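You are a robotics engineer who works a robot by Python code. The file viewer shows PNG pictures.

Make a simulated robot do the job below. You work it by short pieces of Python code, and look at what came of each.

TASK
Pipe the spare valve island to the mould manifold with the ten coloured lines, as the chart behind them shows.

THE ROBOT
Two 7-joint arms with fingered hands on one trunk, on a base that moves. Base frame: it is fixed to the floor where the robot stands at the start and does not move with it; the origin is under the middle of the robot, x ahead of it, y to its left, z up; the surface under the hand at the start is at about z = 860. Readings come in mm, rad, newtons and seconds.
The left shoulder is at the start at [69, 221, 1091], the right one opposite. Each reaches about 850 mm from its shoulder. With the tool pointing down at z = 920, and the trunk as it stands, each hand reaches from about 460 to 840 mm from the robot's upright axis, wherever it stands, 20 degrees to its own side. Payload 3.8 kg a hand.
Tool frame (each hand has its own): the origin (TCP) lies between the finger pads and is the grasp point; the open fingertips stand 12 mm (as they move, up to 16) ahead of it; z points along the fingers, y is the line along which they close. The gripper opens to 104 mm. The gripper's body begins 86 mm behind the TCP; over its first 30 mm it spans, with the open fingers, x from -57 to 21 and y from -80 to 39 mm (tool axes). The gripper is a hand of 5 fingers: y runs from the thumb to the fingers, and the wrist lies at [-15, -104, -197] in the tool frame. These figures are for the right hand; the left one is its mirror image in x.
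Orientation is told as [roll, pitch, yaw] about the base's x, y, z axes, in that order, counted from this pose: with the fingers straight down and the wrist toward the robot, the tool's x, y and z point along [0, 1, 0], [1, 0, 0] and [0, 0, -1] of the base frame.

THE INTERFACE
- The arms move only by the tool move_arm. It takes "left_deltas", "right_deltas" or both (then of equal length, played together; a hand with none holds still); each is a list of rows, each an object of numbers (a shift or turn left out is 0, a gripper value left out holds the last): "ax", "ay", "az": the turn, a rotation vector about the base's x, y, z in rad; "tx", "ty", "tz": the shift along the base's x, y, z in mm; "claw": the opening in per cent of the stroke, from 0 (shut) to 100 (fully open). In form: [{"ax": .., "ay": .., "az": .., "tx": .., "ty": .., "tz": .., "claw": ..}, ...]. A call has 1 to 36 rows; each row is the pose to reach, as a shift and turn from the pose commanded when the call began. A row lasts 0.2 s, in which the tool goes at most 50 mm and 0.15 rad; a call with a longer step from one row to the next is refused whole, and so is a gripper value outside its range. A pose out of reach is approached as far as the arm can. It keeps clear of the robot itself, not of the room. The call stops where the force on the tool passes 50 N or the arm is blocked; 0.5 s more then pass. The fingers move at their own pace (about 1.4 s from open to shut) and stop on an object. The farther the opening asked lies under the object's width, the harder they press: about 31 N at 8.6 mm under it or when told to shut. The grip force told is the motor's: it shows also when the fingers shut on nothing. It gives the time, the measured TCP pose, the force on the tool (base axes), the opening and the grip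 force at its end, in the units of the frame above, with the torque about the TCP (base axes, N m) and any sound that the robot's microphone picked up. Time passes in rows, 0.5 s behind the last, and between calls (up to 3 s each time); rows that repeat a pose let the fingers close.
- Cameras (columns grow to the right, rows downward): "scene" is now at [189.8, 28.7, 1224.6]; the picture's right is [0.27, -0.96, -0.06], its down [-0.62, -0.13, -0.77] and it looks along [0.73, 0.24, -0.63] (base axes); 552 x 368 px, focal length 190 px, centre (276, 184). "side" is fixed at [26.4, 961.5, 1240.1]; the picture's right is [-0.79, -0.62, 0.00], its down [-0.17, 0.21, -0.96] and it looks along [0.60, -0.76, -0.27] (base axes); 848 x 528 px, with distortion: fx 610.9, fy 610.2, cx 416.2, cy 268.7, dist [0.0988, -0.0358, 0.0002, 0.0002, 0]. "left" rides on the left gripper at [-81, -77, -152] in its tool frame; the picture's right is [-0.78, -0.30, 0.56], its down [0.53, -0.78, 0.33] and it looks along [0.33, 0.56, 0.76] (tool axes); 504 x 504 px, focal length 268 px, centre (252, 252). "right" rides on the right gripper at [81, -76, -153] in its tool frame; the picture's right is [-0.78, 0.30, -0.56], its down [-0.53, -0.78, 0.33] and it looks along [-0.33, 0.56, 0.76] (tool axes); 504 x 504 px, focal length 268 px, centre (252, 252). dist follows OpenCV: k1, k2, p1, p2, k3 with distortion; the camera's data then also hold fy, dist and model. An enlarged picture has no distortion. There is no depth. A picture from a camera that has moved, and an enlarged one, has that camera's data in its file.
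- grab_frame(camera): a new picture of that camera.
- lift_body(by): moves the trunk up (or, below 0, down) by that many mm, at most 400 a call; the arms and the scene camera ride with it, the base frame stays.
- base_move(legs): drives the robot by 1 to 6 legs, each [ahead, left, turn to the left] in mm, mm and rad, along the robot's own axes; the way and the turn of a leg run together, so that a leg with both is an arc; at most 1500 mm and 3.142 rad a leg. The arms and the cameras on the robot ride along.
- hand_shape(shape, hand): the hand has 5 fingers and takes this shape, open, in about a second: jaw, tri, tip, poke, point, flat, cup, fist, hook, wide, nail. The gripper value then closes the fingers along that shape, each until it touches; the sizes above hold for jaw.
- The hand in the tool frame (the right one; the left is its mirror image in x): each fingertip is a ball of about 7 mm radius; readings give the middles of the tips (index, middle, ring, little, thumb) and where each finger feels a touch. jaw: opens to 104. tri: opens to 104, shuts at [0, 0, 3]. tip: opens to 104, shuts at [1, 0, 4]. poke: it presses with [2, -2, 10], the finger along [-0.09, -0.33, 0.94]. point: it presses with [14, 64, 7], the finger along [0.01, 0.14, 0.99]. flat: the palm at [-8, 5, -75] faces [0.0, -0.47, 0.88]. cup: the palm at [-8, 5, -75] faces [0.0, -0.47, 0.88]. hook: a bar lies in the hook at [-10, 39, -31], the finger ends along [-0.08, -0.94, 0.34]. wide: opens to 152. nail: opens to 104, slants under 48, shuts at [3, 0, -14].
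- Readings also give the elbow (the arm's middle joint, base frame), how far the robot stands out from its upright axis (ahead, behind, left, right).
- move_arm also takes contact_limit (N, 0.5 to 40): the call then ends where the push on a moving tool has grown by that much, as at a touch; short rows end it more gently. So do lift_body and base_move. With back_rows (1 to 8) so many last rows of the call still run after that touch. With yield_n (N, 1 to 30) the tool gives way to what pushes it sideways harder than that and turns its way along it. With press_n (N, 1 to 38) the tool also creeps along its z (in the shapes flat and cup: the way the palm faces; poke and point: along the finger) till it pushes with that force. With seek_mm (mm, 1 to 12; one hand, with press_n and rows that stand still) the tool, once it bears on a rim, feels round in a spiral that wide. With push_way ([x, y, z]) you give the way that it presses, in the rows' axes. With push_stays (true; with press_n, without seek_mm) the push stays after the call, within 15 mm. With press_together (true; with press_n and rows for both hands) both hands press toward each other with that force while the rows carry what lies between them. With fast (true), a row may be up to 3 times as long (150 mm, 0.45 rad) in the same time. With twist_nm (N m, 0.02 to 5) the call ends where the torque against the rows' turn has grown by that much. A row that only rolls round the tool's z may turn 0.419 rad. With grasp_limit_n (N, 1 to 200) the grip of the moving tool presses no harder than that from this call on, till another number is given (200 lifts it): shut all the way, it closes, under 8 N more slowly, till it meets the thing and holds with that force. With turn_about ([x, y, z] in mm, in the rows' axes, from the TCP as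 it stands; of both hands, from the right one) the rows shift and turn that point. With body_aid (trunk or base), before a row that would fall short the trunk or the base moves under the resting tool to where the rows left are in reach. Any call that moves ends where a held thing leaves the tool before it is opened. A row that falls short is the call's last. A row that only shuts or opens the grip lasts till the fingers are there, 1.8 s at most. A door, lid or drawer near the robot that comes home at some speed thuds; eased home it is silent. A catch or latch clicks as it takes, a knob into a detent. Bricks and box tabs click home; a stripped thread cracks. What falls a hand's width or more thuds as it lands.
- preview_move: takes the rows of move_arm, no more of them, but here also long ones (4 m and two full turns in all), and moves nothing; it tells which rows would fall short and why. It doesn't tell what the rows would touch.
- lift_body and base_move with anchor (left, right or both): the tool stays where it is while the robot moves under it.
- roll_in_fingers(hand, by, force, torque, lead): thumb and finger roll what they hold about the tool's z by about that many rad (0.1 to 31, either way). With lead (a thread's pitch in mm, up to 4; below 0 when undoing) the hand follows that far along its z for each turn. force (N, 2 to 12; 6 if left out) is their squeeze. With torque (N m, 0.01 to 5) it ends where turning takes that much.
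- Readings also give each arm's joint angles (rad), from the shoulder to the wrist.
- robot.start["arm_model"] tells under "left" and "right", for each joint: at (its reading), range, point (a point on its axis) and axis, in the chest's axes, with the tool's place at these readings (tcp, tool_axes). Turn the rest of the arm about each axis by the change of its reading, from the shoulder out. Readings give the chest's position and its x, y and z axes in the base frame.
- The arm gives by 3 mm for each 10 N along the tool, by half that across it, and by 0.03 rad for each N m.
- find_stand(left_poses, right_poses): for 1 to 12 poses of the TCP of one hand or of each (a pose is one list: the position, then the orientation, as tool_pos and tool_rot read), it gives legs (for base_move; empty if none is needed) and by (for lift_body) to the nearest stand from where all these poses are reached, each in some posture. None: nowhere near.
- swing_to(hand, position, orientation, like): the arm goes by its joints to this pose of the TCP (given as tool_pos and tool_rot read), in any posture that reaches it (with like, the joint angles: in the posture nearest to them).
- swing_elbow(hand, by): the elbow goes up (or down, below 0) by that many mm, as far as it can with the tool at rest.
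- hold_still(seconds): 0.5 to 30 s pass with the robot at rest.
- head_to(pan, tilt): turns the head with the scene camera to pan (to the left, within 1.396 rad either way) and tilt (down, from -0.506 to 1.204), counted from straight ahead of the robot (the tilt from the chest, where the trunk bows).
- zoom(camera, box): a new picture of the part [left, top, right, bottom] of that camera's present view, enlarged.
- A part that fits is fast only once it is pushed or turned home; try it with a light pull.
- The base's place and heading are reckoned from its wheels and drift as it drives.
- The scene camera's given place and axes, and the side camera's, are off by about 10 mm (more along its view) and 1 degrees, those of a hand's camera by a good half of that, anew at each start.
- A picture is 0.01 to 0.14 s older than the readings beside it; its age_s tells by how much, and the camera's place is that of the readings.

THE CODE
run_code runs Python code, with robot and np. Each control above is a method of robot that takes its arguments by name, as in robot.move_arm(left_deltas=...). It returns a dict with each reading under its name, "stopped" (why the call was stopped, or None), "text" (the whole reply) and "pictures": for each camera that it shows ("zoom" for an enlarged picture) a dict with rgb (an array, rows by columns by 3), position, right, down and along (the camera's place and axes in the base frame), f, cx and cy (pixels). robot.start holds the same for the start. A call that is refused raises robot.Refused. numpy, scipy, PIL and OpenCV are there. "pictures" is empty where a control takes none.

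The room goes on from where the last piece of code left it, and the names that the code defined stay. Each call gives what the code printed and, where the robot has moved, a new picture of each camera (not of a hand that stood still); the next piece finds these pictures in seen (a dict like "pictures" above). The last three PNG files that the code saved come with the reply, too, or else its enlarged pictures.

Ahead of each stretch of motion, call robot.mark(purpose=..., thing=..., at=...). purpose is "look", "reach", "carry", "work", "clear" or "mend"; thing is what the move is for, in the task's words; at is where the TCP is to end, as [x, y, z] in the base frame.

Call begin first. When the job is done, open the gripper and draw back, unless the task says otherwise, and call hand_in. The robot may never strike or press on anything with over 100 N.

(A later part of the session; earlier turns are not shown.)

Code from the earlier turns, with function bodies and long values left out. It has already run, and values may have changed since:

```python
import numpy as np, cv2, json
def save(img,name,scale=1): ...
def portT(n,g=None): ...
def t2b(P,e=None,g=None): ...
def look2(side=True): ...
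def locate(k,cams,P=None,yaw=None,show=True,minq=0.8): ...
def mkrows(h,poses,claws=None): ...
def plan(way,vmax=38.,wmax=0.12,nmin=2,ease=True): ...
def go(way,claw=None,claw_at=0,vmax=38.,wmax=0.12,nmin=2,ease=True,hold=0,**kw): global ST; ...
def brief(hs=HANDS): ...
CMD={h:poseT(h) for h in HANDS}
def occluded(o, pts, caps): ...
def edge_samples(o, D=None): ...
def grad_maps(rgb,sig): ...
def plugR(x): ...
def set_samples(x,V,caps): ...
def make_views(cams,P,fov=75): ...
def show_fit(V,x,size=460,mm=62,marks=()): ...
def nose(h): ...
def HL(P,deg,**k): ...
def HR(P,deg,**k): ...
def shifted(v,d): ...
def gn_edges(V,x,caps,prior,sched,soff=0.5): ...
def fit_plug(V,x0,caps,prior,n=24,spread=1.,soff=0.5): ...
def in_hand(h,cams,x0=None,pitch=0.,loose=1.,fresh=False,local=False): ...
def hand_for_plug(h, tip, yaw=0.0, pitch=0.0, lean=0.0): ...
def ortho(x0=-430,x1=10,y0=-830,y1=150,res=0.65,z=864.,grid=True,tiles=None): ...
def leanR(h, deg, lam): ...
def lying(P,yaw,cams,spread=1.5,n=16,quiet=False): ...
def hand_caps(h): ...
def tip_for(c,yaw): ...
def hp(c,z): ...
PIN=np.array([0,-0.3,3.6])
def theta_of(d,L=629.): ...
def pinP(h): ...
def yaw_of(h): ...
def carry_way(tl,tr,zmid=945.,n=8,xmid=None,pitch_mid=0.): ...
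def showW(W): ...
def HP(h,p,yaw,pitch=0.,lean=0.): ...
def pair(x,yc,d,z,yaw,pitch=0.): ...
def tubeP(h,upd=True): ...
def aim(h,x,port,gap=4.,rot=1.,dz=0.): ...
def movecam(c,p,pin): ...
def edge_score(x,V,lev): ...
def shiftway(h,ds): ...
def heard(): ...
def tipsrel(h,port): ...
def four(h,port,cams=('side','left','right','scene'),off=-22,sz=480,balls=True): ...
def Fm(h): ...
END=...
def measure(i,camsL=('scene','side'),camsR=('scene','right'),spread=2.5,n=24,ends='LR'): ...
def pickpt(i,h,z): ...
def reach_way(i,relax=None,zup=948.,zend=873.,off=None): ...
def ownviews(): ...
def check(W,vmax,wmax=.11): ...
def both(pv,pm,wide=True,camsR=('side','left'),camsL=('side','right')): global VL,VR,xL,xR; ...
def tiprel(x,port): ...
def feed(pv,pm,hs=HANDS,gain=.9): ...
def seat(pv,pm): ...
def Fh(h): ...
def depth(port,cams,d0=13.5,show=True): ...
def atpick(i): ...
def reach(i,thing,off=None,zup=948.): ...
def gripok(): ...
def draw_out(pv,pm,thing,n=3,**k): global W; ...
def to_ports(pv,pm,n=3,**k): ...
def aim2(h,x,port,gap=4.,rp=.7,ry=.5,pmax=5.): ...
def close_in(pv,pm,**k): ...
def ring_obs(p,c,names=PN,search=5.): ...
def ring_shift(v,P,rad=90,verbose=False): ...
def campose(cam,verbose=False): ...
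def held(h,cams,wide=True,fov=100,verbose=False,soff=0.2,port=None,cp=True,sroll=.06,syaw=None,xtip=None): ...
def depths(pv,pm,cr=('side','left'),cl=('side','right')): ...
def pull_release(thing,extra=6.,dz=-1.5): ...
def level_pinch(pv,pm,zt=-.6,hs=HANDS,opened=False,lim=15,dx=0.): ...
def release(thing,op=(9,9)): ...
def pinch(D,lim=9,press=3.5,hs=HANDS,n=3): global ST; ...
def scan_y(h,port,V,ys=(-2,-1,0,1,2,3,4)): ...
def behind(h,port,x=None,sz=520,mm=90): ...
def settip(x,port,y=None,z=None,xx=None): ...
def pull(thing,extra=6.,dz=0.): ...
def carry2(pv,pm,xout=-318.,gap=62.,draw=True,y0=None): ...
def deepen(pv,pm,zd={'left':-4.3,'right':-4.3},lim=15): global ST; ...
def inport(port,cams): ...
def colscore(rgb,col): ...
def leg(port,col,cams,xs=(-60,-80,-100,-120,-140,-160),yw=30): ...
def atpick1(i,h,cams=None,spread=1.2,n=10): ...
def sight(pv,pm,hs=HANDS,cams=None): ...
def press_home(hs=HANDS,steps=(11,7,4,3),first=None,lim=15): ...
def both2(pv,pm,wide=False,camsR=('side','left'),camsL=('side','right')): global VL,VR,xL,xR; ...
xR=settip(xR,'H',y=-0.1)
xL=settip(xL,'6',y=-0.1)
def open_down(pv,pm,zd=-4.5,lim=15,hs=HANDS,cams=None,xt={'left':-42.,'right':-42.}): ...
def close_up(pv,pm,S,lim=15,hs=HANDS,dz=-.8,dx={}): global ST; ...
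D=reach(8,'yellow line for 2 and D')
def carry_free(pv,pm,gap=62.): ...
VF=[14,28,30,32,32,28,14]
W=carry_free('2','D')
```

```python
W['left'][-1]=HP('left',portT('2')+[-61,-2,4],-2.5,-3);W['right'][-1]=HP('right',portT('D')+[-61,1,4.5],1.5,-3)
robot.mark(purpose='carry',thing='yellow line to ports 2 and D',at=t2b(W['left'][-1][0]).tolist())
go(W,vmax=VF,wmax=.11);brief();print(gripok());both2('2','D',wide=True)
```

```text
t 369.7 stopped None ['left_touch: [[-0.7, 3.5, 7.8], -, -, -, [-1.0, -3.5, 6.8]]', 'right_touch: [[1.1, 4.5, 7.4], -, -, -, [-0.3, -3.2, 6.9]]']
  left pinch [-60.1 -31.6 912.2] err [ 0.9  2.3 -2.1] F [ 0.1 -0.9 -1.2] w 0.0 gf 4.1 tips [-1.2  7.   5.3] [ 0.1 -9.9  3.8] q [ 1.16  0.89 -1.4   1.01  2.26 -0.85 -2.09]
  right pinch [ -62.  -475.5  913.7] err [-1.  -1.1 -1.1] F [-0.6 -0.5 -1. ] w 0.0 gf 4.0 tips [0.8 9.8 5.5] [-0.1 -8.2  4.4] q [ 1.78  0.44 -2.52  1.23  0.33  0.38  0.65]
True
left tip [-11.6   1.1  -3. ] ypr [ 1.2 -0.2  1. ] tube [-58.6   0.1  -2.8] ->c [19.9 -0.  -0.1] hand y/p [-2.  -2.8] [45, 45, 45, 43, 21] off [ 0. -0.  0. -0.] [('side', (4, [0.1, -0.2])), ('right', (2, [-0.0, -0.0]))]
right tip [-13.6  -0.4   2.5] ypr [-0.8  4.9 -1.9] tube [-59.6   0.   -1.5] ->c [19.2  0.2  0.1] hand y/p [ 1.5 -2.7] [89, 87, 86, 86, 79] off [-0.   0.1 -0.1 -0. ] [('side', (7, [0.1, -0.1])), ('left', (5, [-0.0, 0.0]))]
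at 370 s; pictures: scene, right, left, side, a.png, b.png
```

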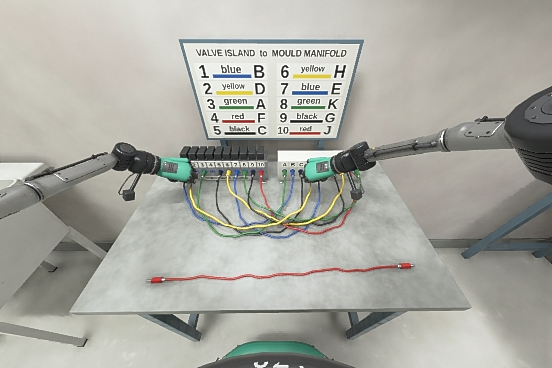

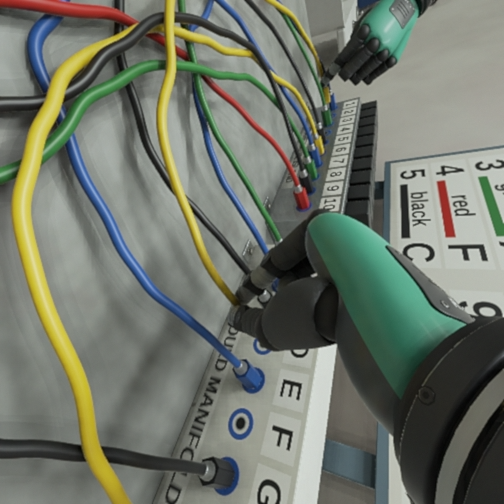

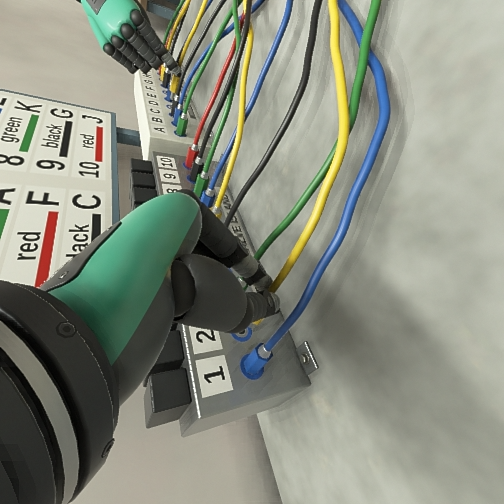

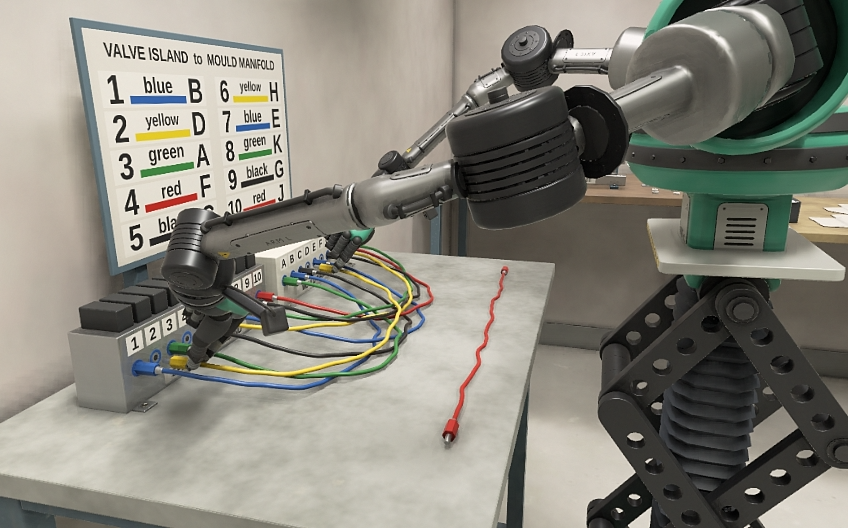

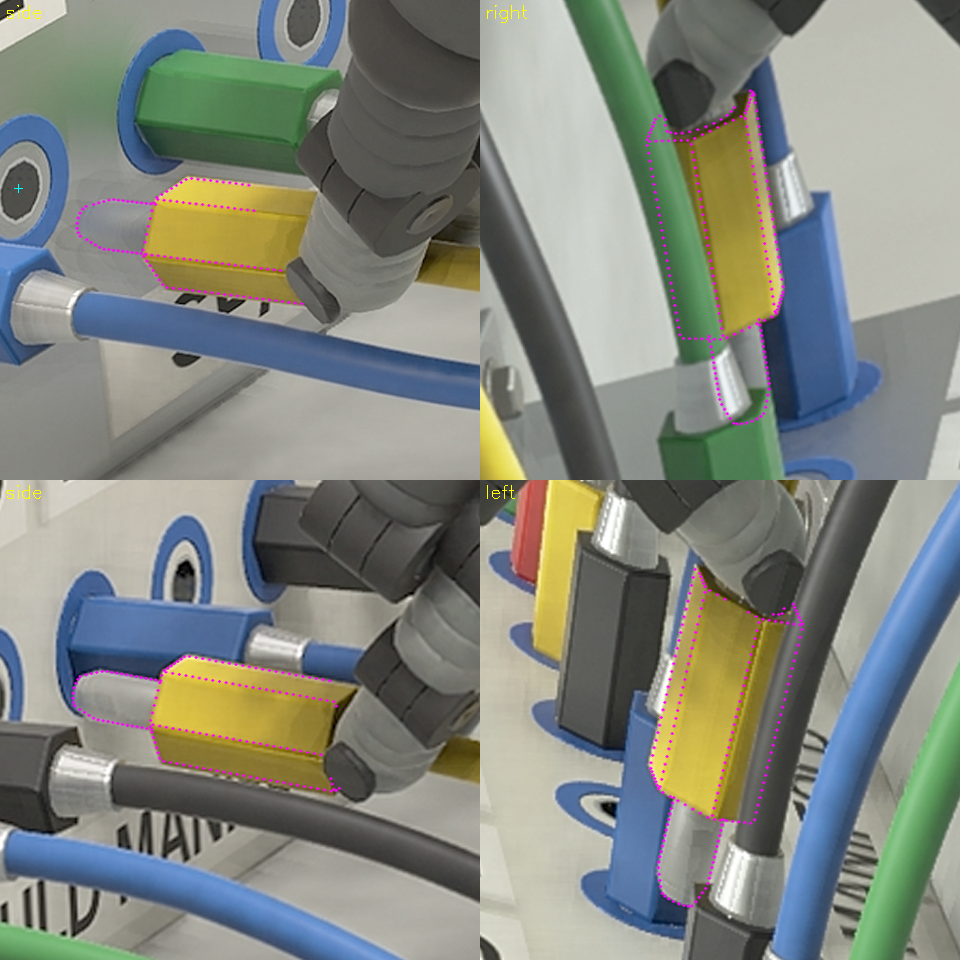

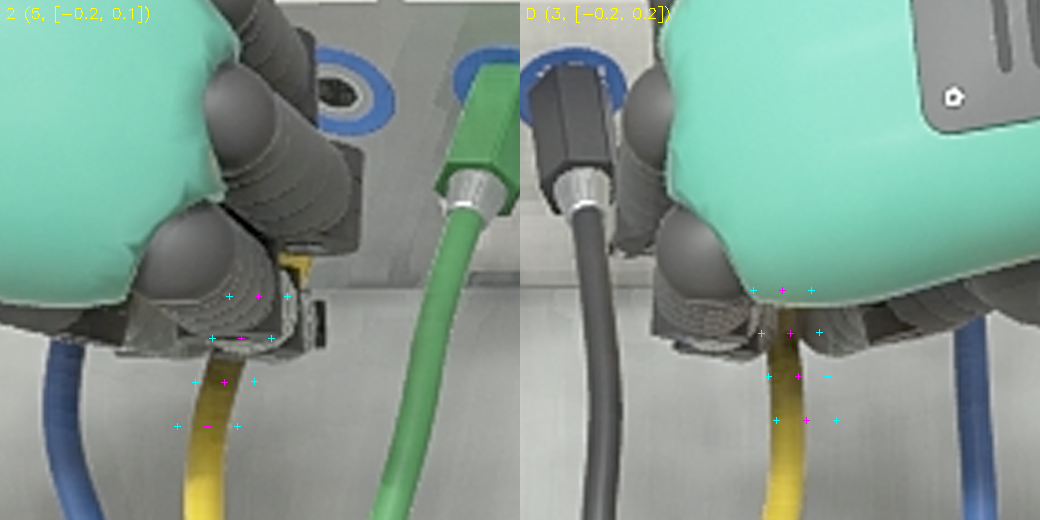

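```python
go({'left':[aim2('left',xL,'2',ry=.7)],'right':[aim2('right',xR,'D',ry=.7)]},vmax=6,nmin=3);brief();both2('2','D')
```

```text
t 371.0 stopped None ['left_touch: [[-0.3, 3.0, 8.4], -, -, -, [-1.3, -4.4, 6.0]]', 'right_touch: [[1.1, 4.1, 6.8], -, -, -, [0.0, -2.3, 6.8]]']
  left pinch [-53.2 -35.  914.8] err [ 0.2  0.  -2.4] F [0.5 0.4 1.4] w 0.0 gf 3.9 tips [-1.2  7.   5.3] [ 0.1 -9.9  3.8] q [ 1.18  0.87 -1.4   0.98  2.25 -0.87 -2.09]
  right pinch [ -51.1 -474.7  914. ] err [ 0.2 -0.7 -0.5] F [ 0.6  0.2 -0.2] w 0.0 gf 4.0 tips [0.8 9.8 5.5] [-0.1 -8.2  4.4] q [ 1.76  0.39 -2.52  1.11  0.23  0.48  0.81]
left tip [-3.6 -1.  -0.2] ypr [ 1.7 -0.4 -0.3] tube [-51.5  -3.3  -0.6] ->c [21.   0.8  0.7] hand y/p [-1.9 -2.8] [49, 48, 48, 45, 42] off [-0.   0.   0.1 -0. ] [('side', (4, [0.0, -0.3])), ('right', (4, [0.0, -0.0]))]
right tip [-3.2  1.2  0.1] ypr [ 0.1  2.  -2.5] tube [-49.4   1.1  -0.9] ->c [19.2  0.1 -0.6] hand y/p [ 1.6 -6.2] [31, 31, 30, 30, 16] off [ 0.   0.1 -0.1 -0. ] [('side', (6, [0.1, -0.1])), ('left', (6, [0.0, 0.0]))]
at 371 s; pictures: scene, right, left, side, a.png, b.png
```

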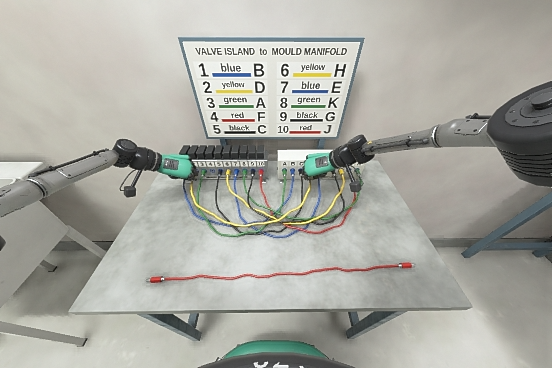

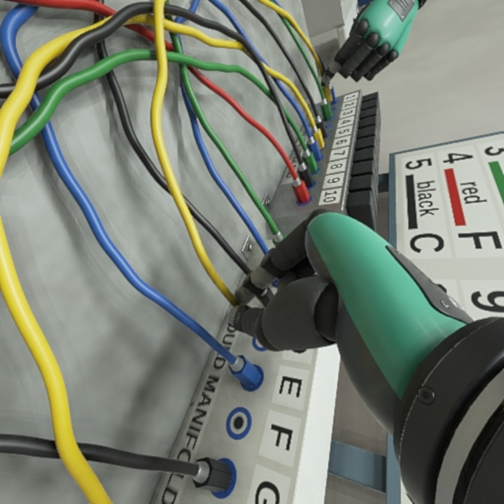

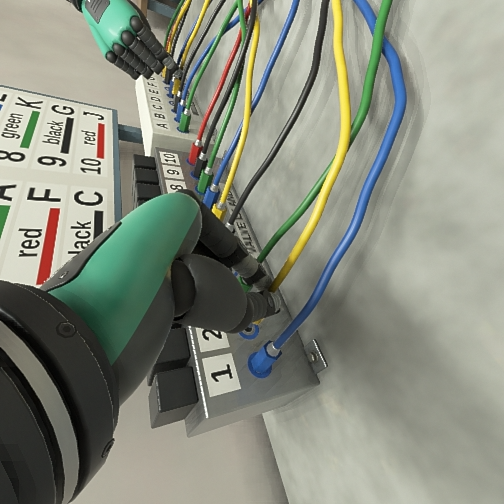

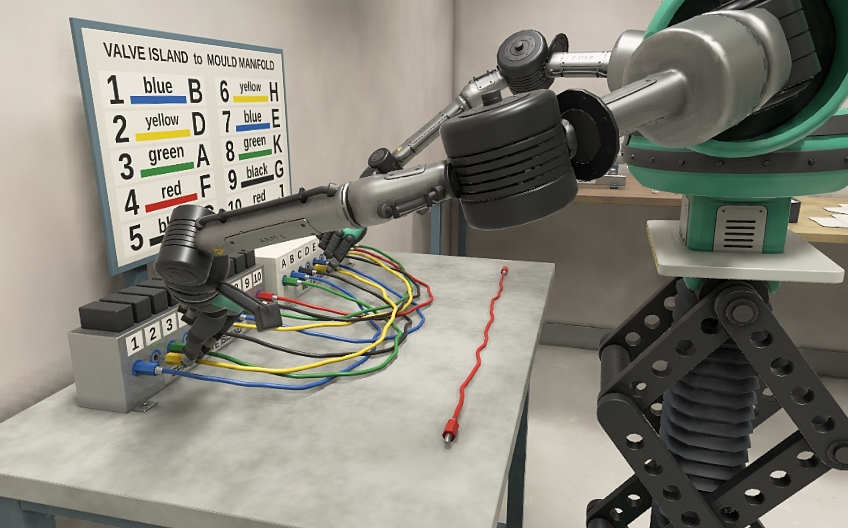

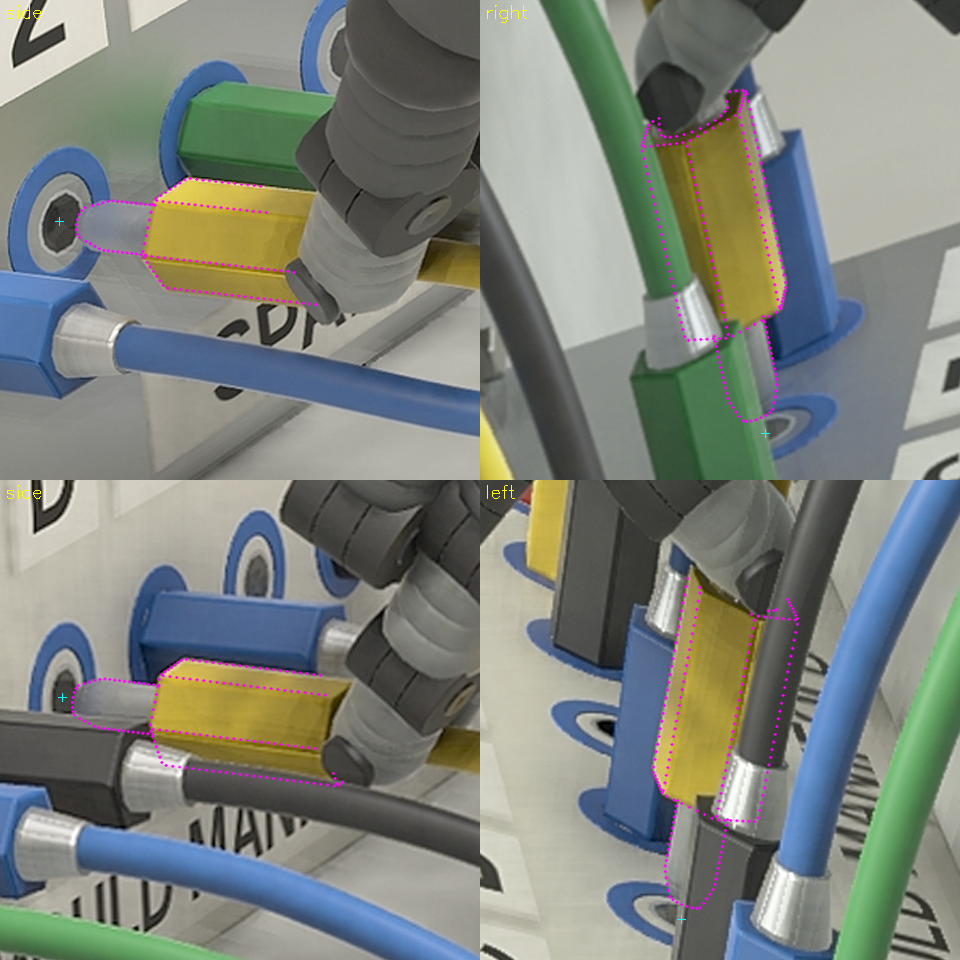

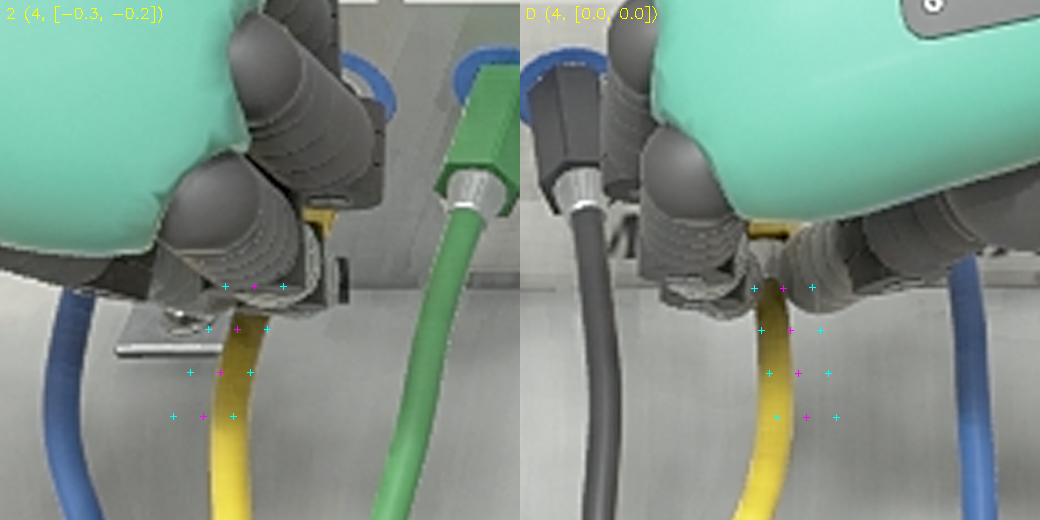

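```python
xR=settip(xR,'D',y=1.0);xL=settip(xL,'2',y=-0.9)
robot.mark(purpose='work',thing='yellow line into ports 2 and D',at=t2b(CMD['left'][0]+[17,0,0]).tolist())
feed('2','D');S=sight('2','D')
```

```text
t 372.8 stopped stopped in row 6 (left hand): the force on the tool changed by as much as was asked; the commanded pose now lies on the row's line, as far along as the tool got ['left_touch: [[-1.1, 1.9, 8.2], -, -, -, [-1.3, -4.3, 6.7]]', 'right_touch: [[0.6, 5.6, 7.6], -, -, -, [0.0, -2.0, 7.0]]', "stopped in row 6 (left hand): the force on the tool changed by as much as was asked; the commanded pose now lies on the row's line, as far along as the tool got"]
  left pinch [-40.2 -33.9 914.9] err [0. 0. 0.] F [-0.1  0.3  0.4] w 0.0 gf 4.7 tips [-1.4  6.   5.3] [ -0.1 -11.3   3.8] q [ 1.18  0.81 -1.39  0.88  2.26 -0.9  -2.13]
  right pinch [ -43.2 -476.2  912.4] err [0. 0. 0.] F [-0.4 -0.   0.5] w 0.0 gf 4.5 tips [0.7 9.5 4.6] [-0.3 -7.3  4. ] q [ 1.68  0.41 -2.4   1.02  0.03  0.51  0.93]
left depth by travel 9.4 [13.   1.   0.1]
right depth by travel 4.7 [ 7.9 -1.5 -1.6]
2 tip [7.  0.1 0.1] ypr [0.7 1.  0.2] 30
left tube at pads [-39.7  -0.4  -1. ] pads [-39.7   0.2   2.7]
D tip [ 6.3 -0.   0.2] ypr [-0.9  3.9 -3.4] 26
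right tube at pads [-43.5   0.7  -3.5] pads [-43.5  -0.3   1.5]
at 373 s; pictures: scene, right, left, side, a.png
```

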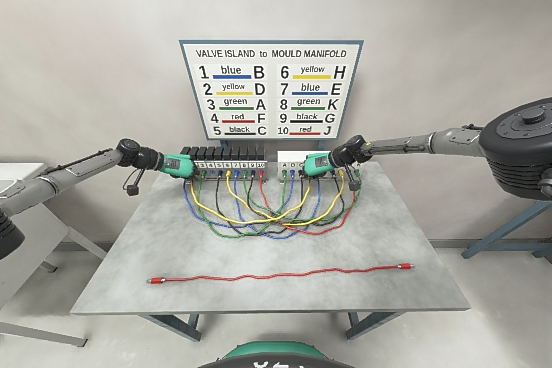

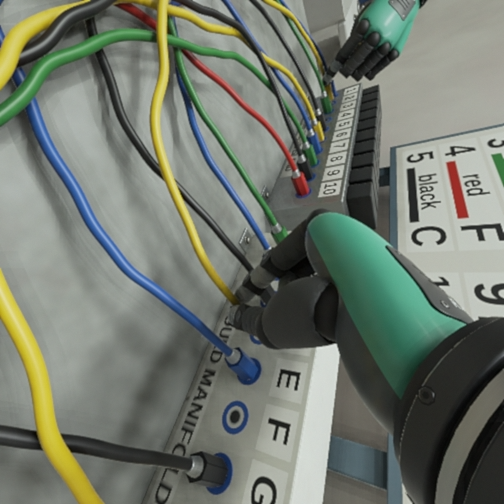

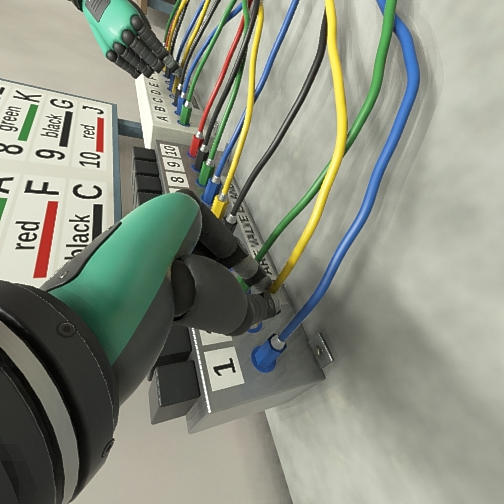

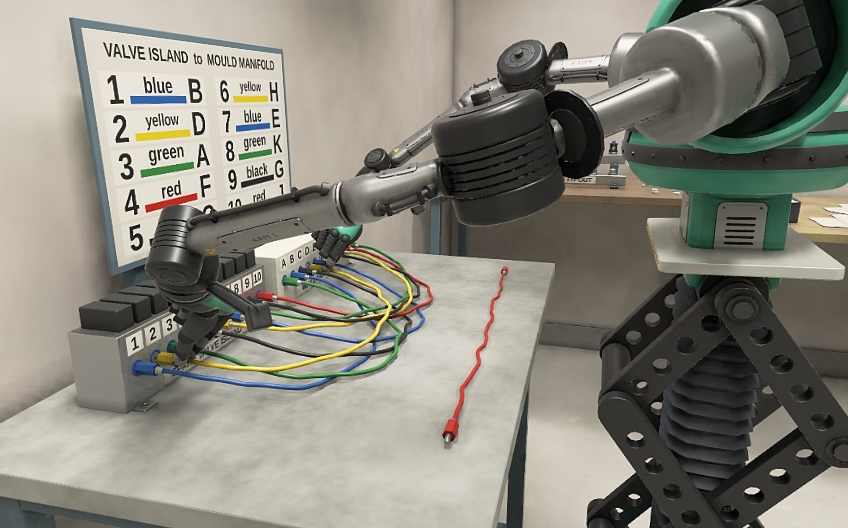

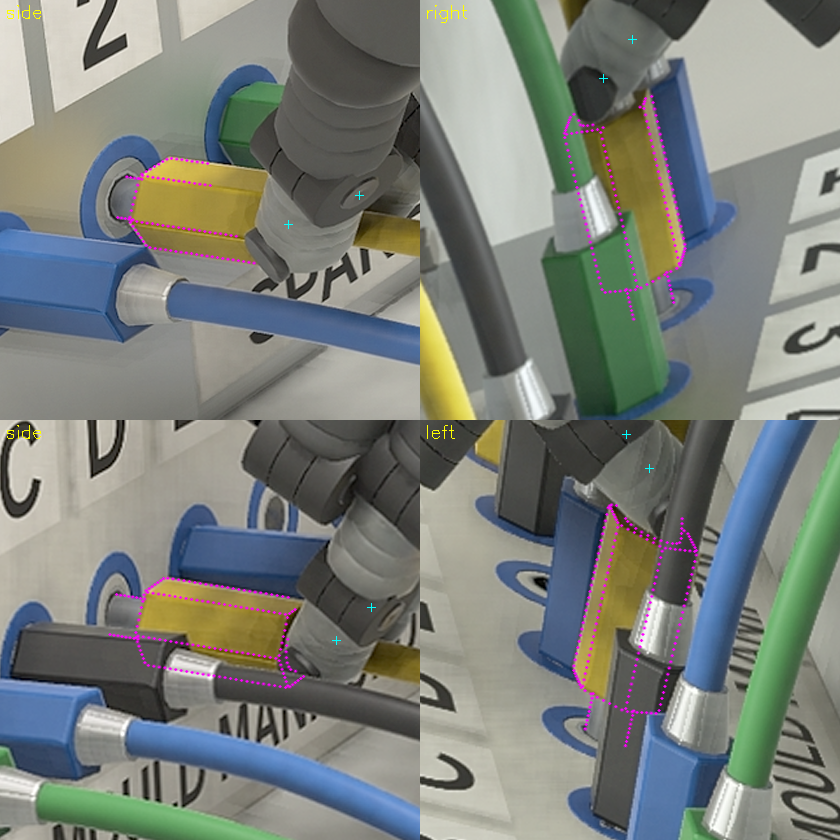

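```python
S=open_down('2','D',zd=-4.5,xt={'left':-41.5,'right':-43.})
```

```text
left pads mid [-39.7   0.2   2.7] shift [-1.9 -0.1 -7.2]
right pads mid [-43.5  -0.3   1.5] shift [ 0.3  0.1 -6. ]
2 tip [7.1 0.3 0.2] ypr [3.1 3.5 0.6] 35
left tube at pads [-45.   -2.5  -3.3] pads [-45.   -2.7  -3.6]
D tip [6.4 0.1 0.1] ypr [ 0.1  3.8 -3.5] 29
right tube at pads [-41.9  -0.   -3.3] pads [-41.9  -0.5  -4.1]
at 375 s; pictures: scene, right, left, side, a.png
```

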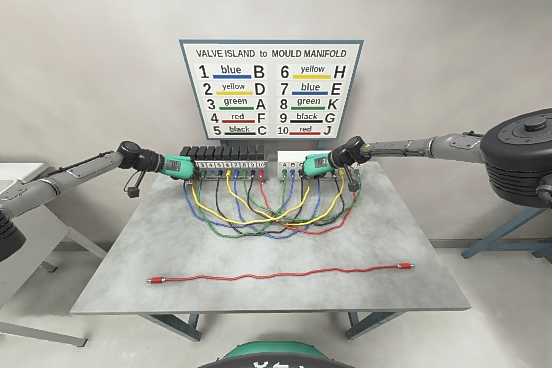

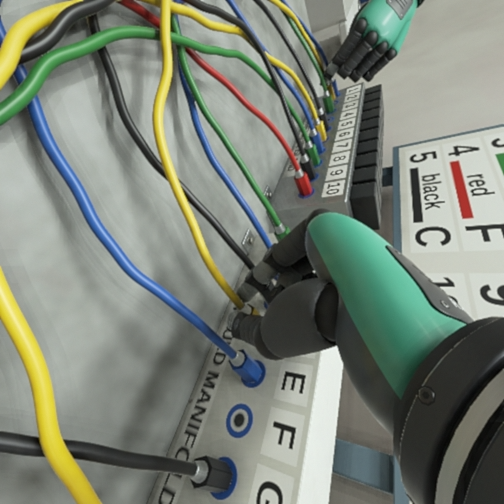

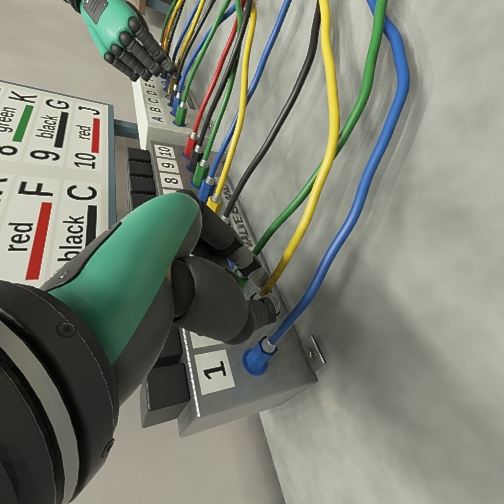

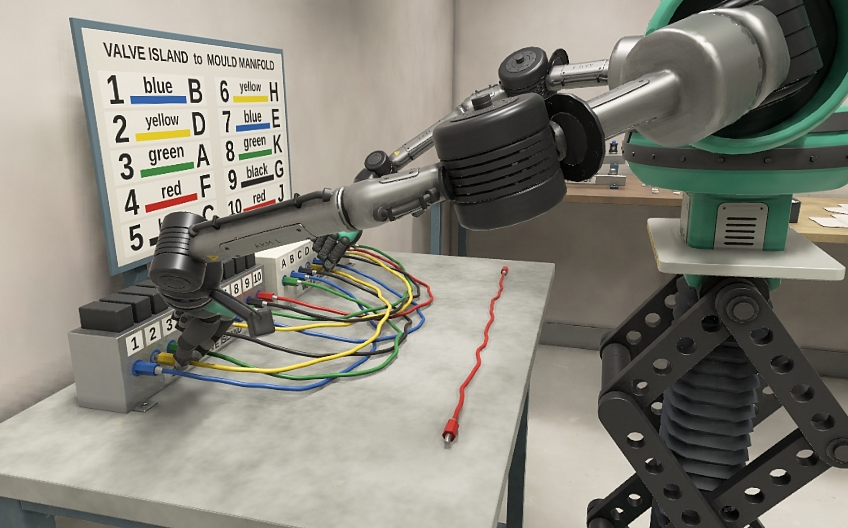

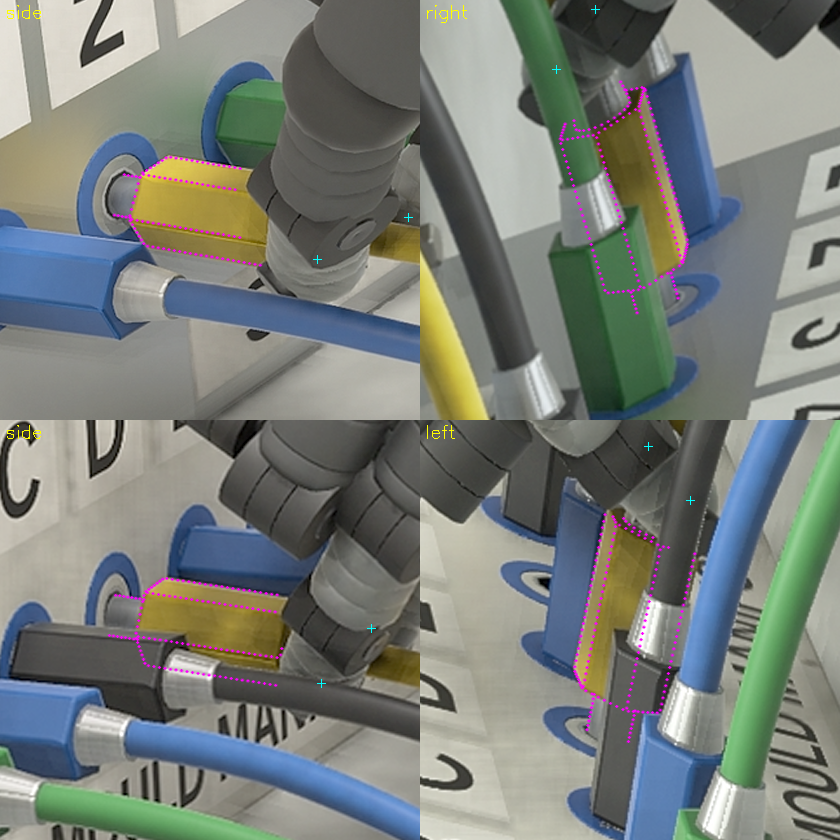

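```python
close_up('2','D',S,dx={'left':1.,'right':0.},dz=-.7)
S=sight('2','D')
```

```text
left [-2.4 -1.5 -0.3] 6.1 [[-43.4, -8.5, 1.6], [-42.1, 8.6, 1.8]] [[1.6, 2.0, 6.7], None, None, None, [1.9, -5.0, 5.5]]
right [-2.4  0.4  0.1] 15.2 [[-43.9, 6.8, 0.5], [-41.7, -9.8, 2.4]] [[0.3, 3.6, 6.5], None, None, None, [0.3, -3.9, 5.9]]
2 tip [ 7.2 -0.  -0. ] ypr [-0.7  1.  -1. ] 41
left tube at pads [-42.8   0.6  -1.2] pads [-42.8   0.    0.9]
D tip [ 6.5 -0.   0.1] ypr [-0.5  1.8 -3.7] 31
right tube at pads [-41.    0.4  -1.7] pads [-41.   -1.2   0.4]
at 377 s; pictures: scene, right, left, side, a.png
```

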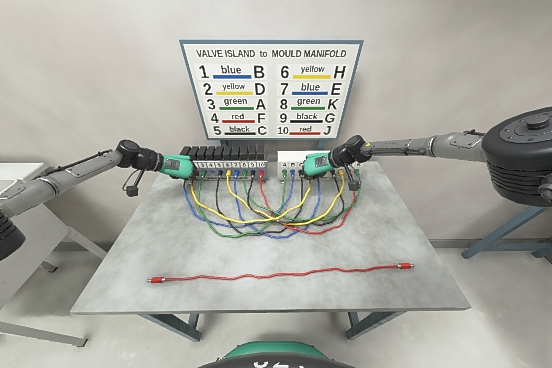

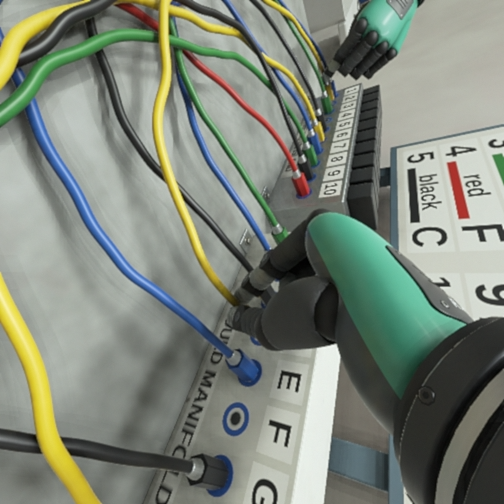

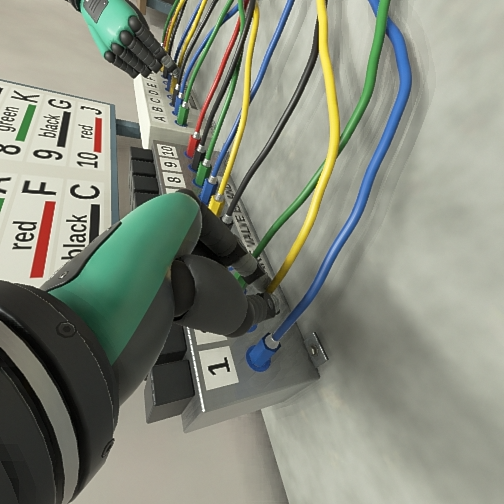

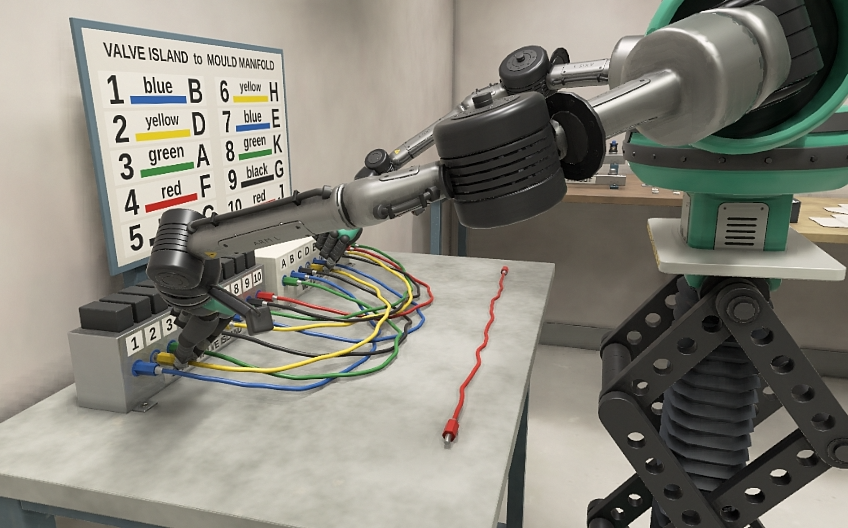

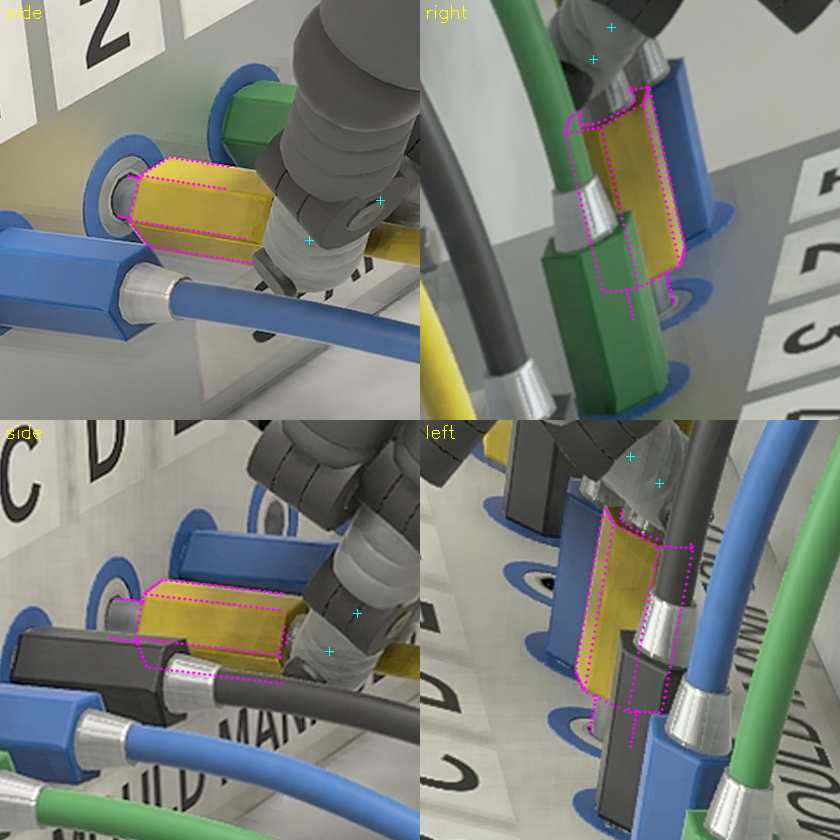

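```python
sn=press_home(first={'left':(-.7,.5),'right':(.2,.8)})
print(sn);depths('2','D')
```

```text
0 []  | left F [-13.8  -1.1  -0.7] x -39.6 gf 7.0 tips [-1.4  5.8  5.4] [ -1.1 -11.2   3.7] | right F [-10.5  -1.1   0.5] x -36.5 gf 15.3 tips [2.4 8.  5.2] [ 0.7 -9.6  3.9]
1 ['heard: snap, snap']  | left F [-16.3  -2.1   0.8] x -34.4 gf 15.2 tips [-2.2  6.1  4.6] [ -1.1 -11.2   3.7] | right F [-14.5  -0.6   1.1] x -32.1 gf 14.9 tips [2.4 8.  5.2] [ 0.7 -9.6  3.9]
2
2 depth [13.9 -0.1  0.2] ypr [-0.8  1.2 -0.5] 39 [('side', (2, [-0.0, -0.2])), ('right', (4, [-0.1, 0.1]))]
D depth [13.7 -0.   0.2] ypr [ 0.2 -0.4  9.1] 30 [('side', (3, [0.1, -0.2])), ('left', (4, [0.0, -0.0]))]
at 380 s; pictures: scene, right, left, side, b.png
```

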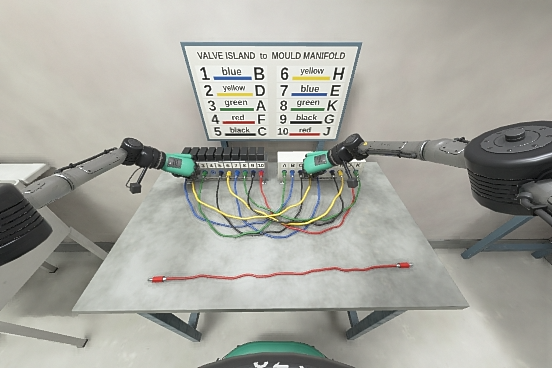

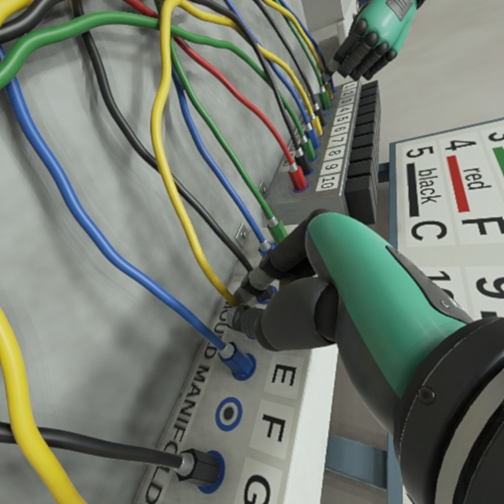

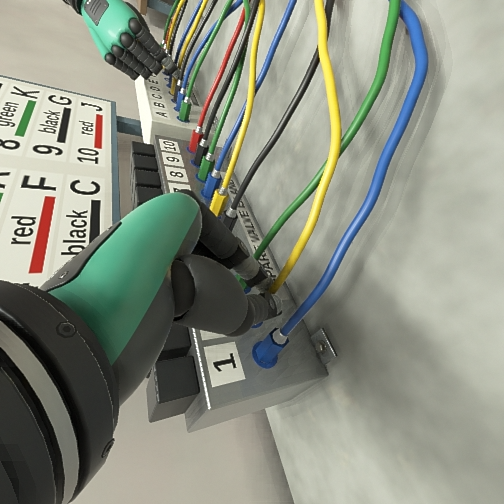

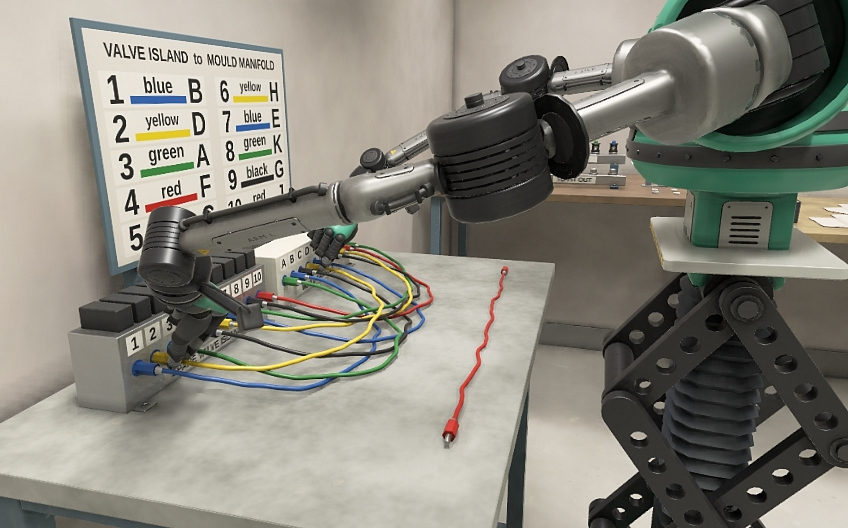

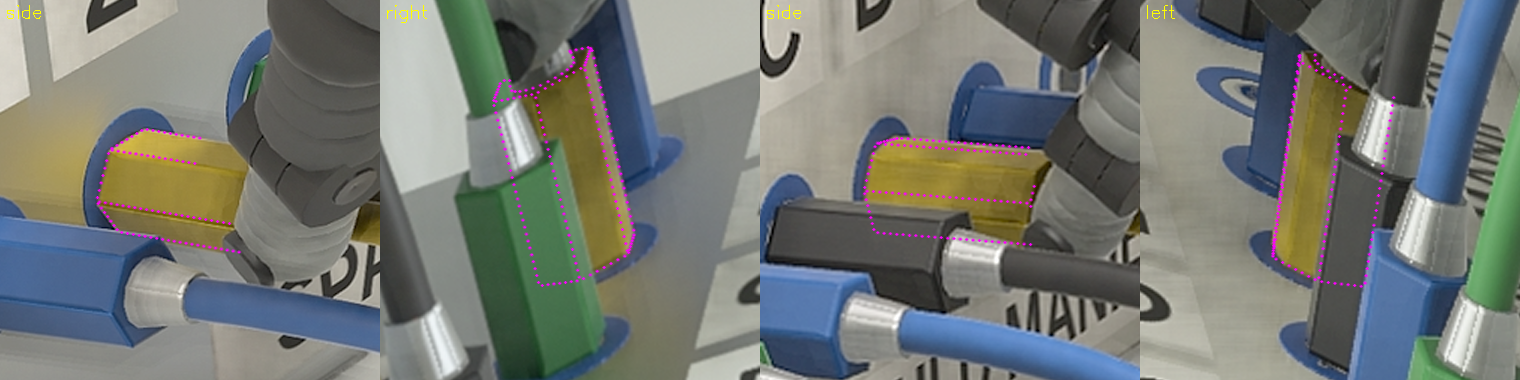

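```python
f=pull('yellow line at 2 and D',extra=10)
depths('2','D')
END[9,'L']=(-389,-29,91);END[9,'R']=(-359,-701,-88)
save(measure(9,camsR=('scene','side')),'a.png')
W=reach_way(9);showW(W);check({h:W[h][1:] for h in W},[16,40,40,12],.13);brief()
```

```text
pull [array([7.5, 0.5, 0.2]), array([ 5.3, -1. ,  1.8])] [17.0, 16.2] []
2 depth [13.9 -0.   0.2] ypr [0.  1.8 1.6] 45 [('side', (3, [-0.0, -0.2])), ('right', (2, [0.1, -0.1]))]
D depth [13.9  0.   0.3] ypr [ 0.4  1.  13.8] 35 [('side', (5, [0.0, -0.2])), ('left', (4, [0.0, 0.0]))]
lying [-390.5  -29.3  867.1] [92.5 -0.1  0.7] 86 [-0.1 -0.  -0.1 -0.4]
lying [-359.2 -702.2  867. ] [-86.8   0.2  -0.9] 81 [-0.1  0.   0.  -0.4]
left [([-41.0, -35.0, 911.0], -1), ([-49.0, -35.0, 938.0], 0), ([-216.0, -42.0, 948.0], 46), ([-390.0, -50.0, 903.0], 92), ([-390.0, -50.0, 873.0], 92)]
right [([-42.0, -475.0, 910.0], 1), ([-50.0, -475.0, 938.0], 0), ([-201.0, -578.0, 948.0], -43), ([-360.0, -682.0, 903.0], -86), ([-360.0, -682.0, 873.0], -86)]
21 rows
every row is in reach

t 381.1 stopped None ['right_touch: [[-1.3, 3.6, 7.2], -, -, -, [-1.2, -4.0, 6.2]]']
  left pinch [-40.1 -31.9 911.7] err [1.3 3.1 1. ] F [7.5 0.5 0.2] w 0.0 gf 7.4 tips [-1.3  7.   5.2] [ 0.5 -9.9  4.3] q [ 1.16  0.8  -1.36  0.87  2.25 -0.9  -2.14]
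  right pinch [ -36.  -474.9  909.8] err [ 5.9  0.4 -0.5] F [ 5.3 -1.   1.8] w 0.1 gf 15.0 tips [0.4 7.4 4.8] [ 0.  -8.8  4.1] q [ 1.59  0.45 -2.22  0.99 -0.25  0.53  1.08]
at 381 s; pictures: scene, right, left, side, b.png, a.png
```

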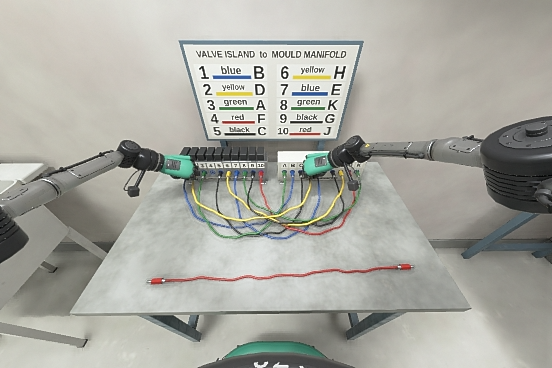

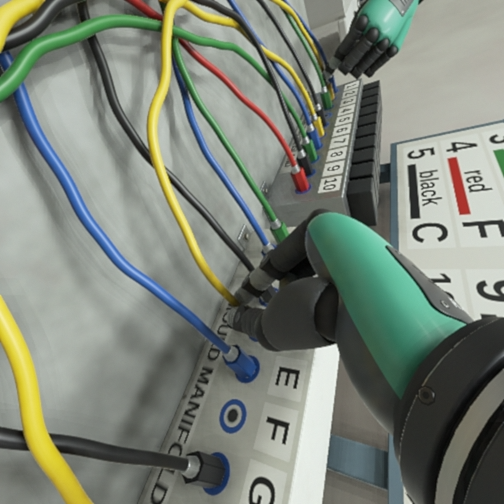

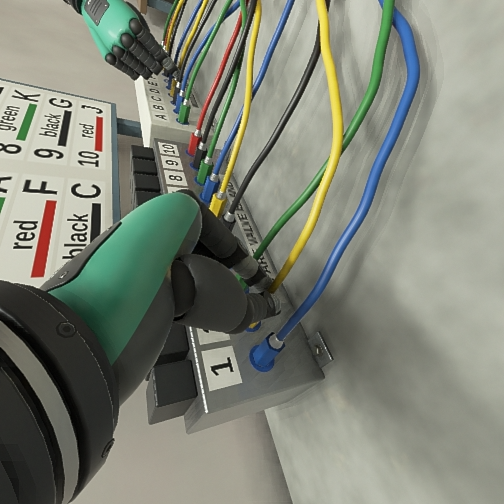

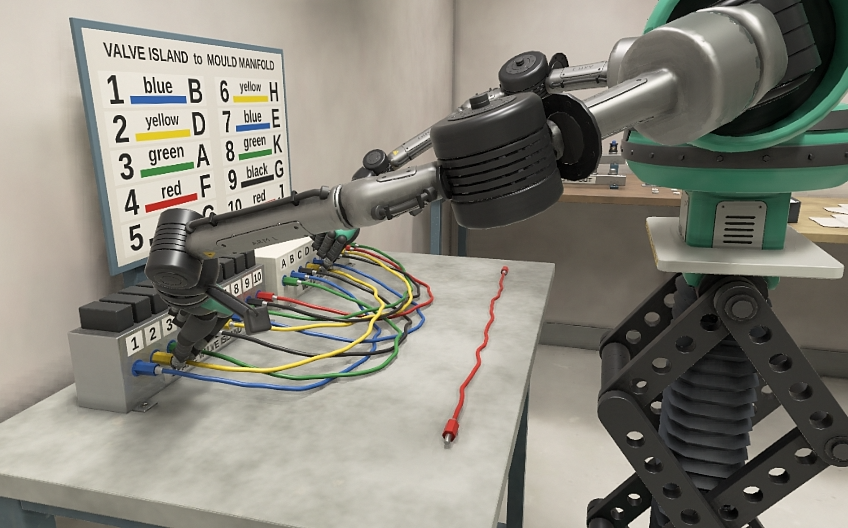

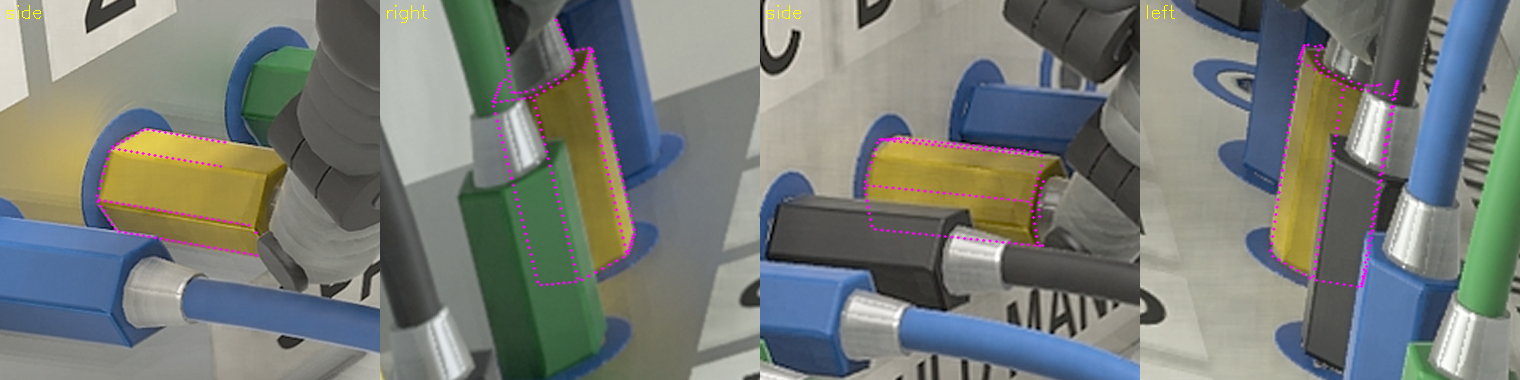

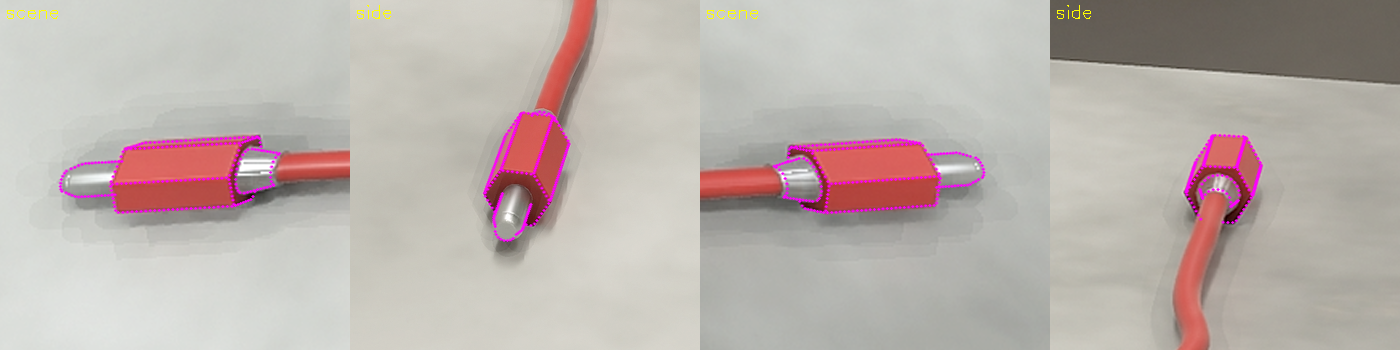

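```python
release('yellow line at 2 and D')
W=reach_way(9);pl=plan({h:W[h][1:] for h in W},[16,40,40,12],.13,2,True);r=robot.preview_move(**{h+'_deltas':mkrows(h,pl[h]) for h in pl});print(r['text'][:100])
if 'every row is in reach' in r['text']: D=reach(9,'red line for 4 and F')
```

```text
every row is in reach
left fingertips at the last pose, as now bent (base frame): [[400.0, 418.0, 87
t 386.9 stopped None []
  left pinch [-391.5  -47.7  875.1] err [-1.9  2.1  2.1] F [-0.2 -0.   0.2] w 9.9 gf 0.0 tips [-1.4 12.5  3.3] [ -0.3 -13.1   2.4] q [ 0.85  1.19 -1.77  2.4  -0.04 -1.72  1.32]
  right pinch [-360.7 -680.9  872.6] err [-0.3  0.8 -0.3] F [0.  0.9 0.2] w 10.2 gf 0.0 tips [ 1.2 11.8  3.6] [  0.  -12.3   3.8] q [ 1.29  1.31 -2.14  2.33 -0.   -1.41  1.27]
lying [-389.8  -30.2  867.1] [92.9 -0.1  1.2] 71 [-0.5 -0.3  0.4  0.1]
left to go [ 2.4 -2.5] z 875.1 seen shift [ 0.7 -0.9]
lying [-361.5 -701.7  866.8] [-90.8   0.3  -0.2] 18 [-0.  0.]
right to go [-1.5 -0.6] z 872.6 seen shift [-2.2  0.5]
at 387 s; pictures: scene, right, left, side, a.png
```

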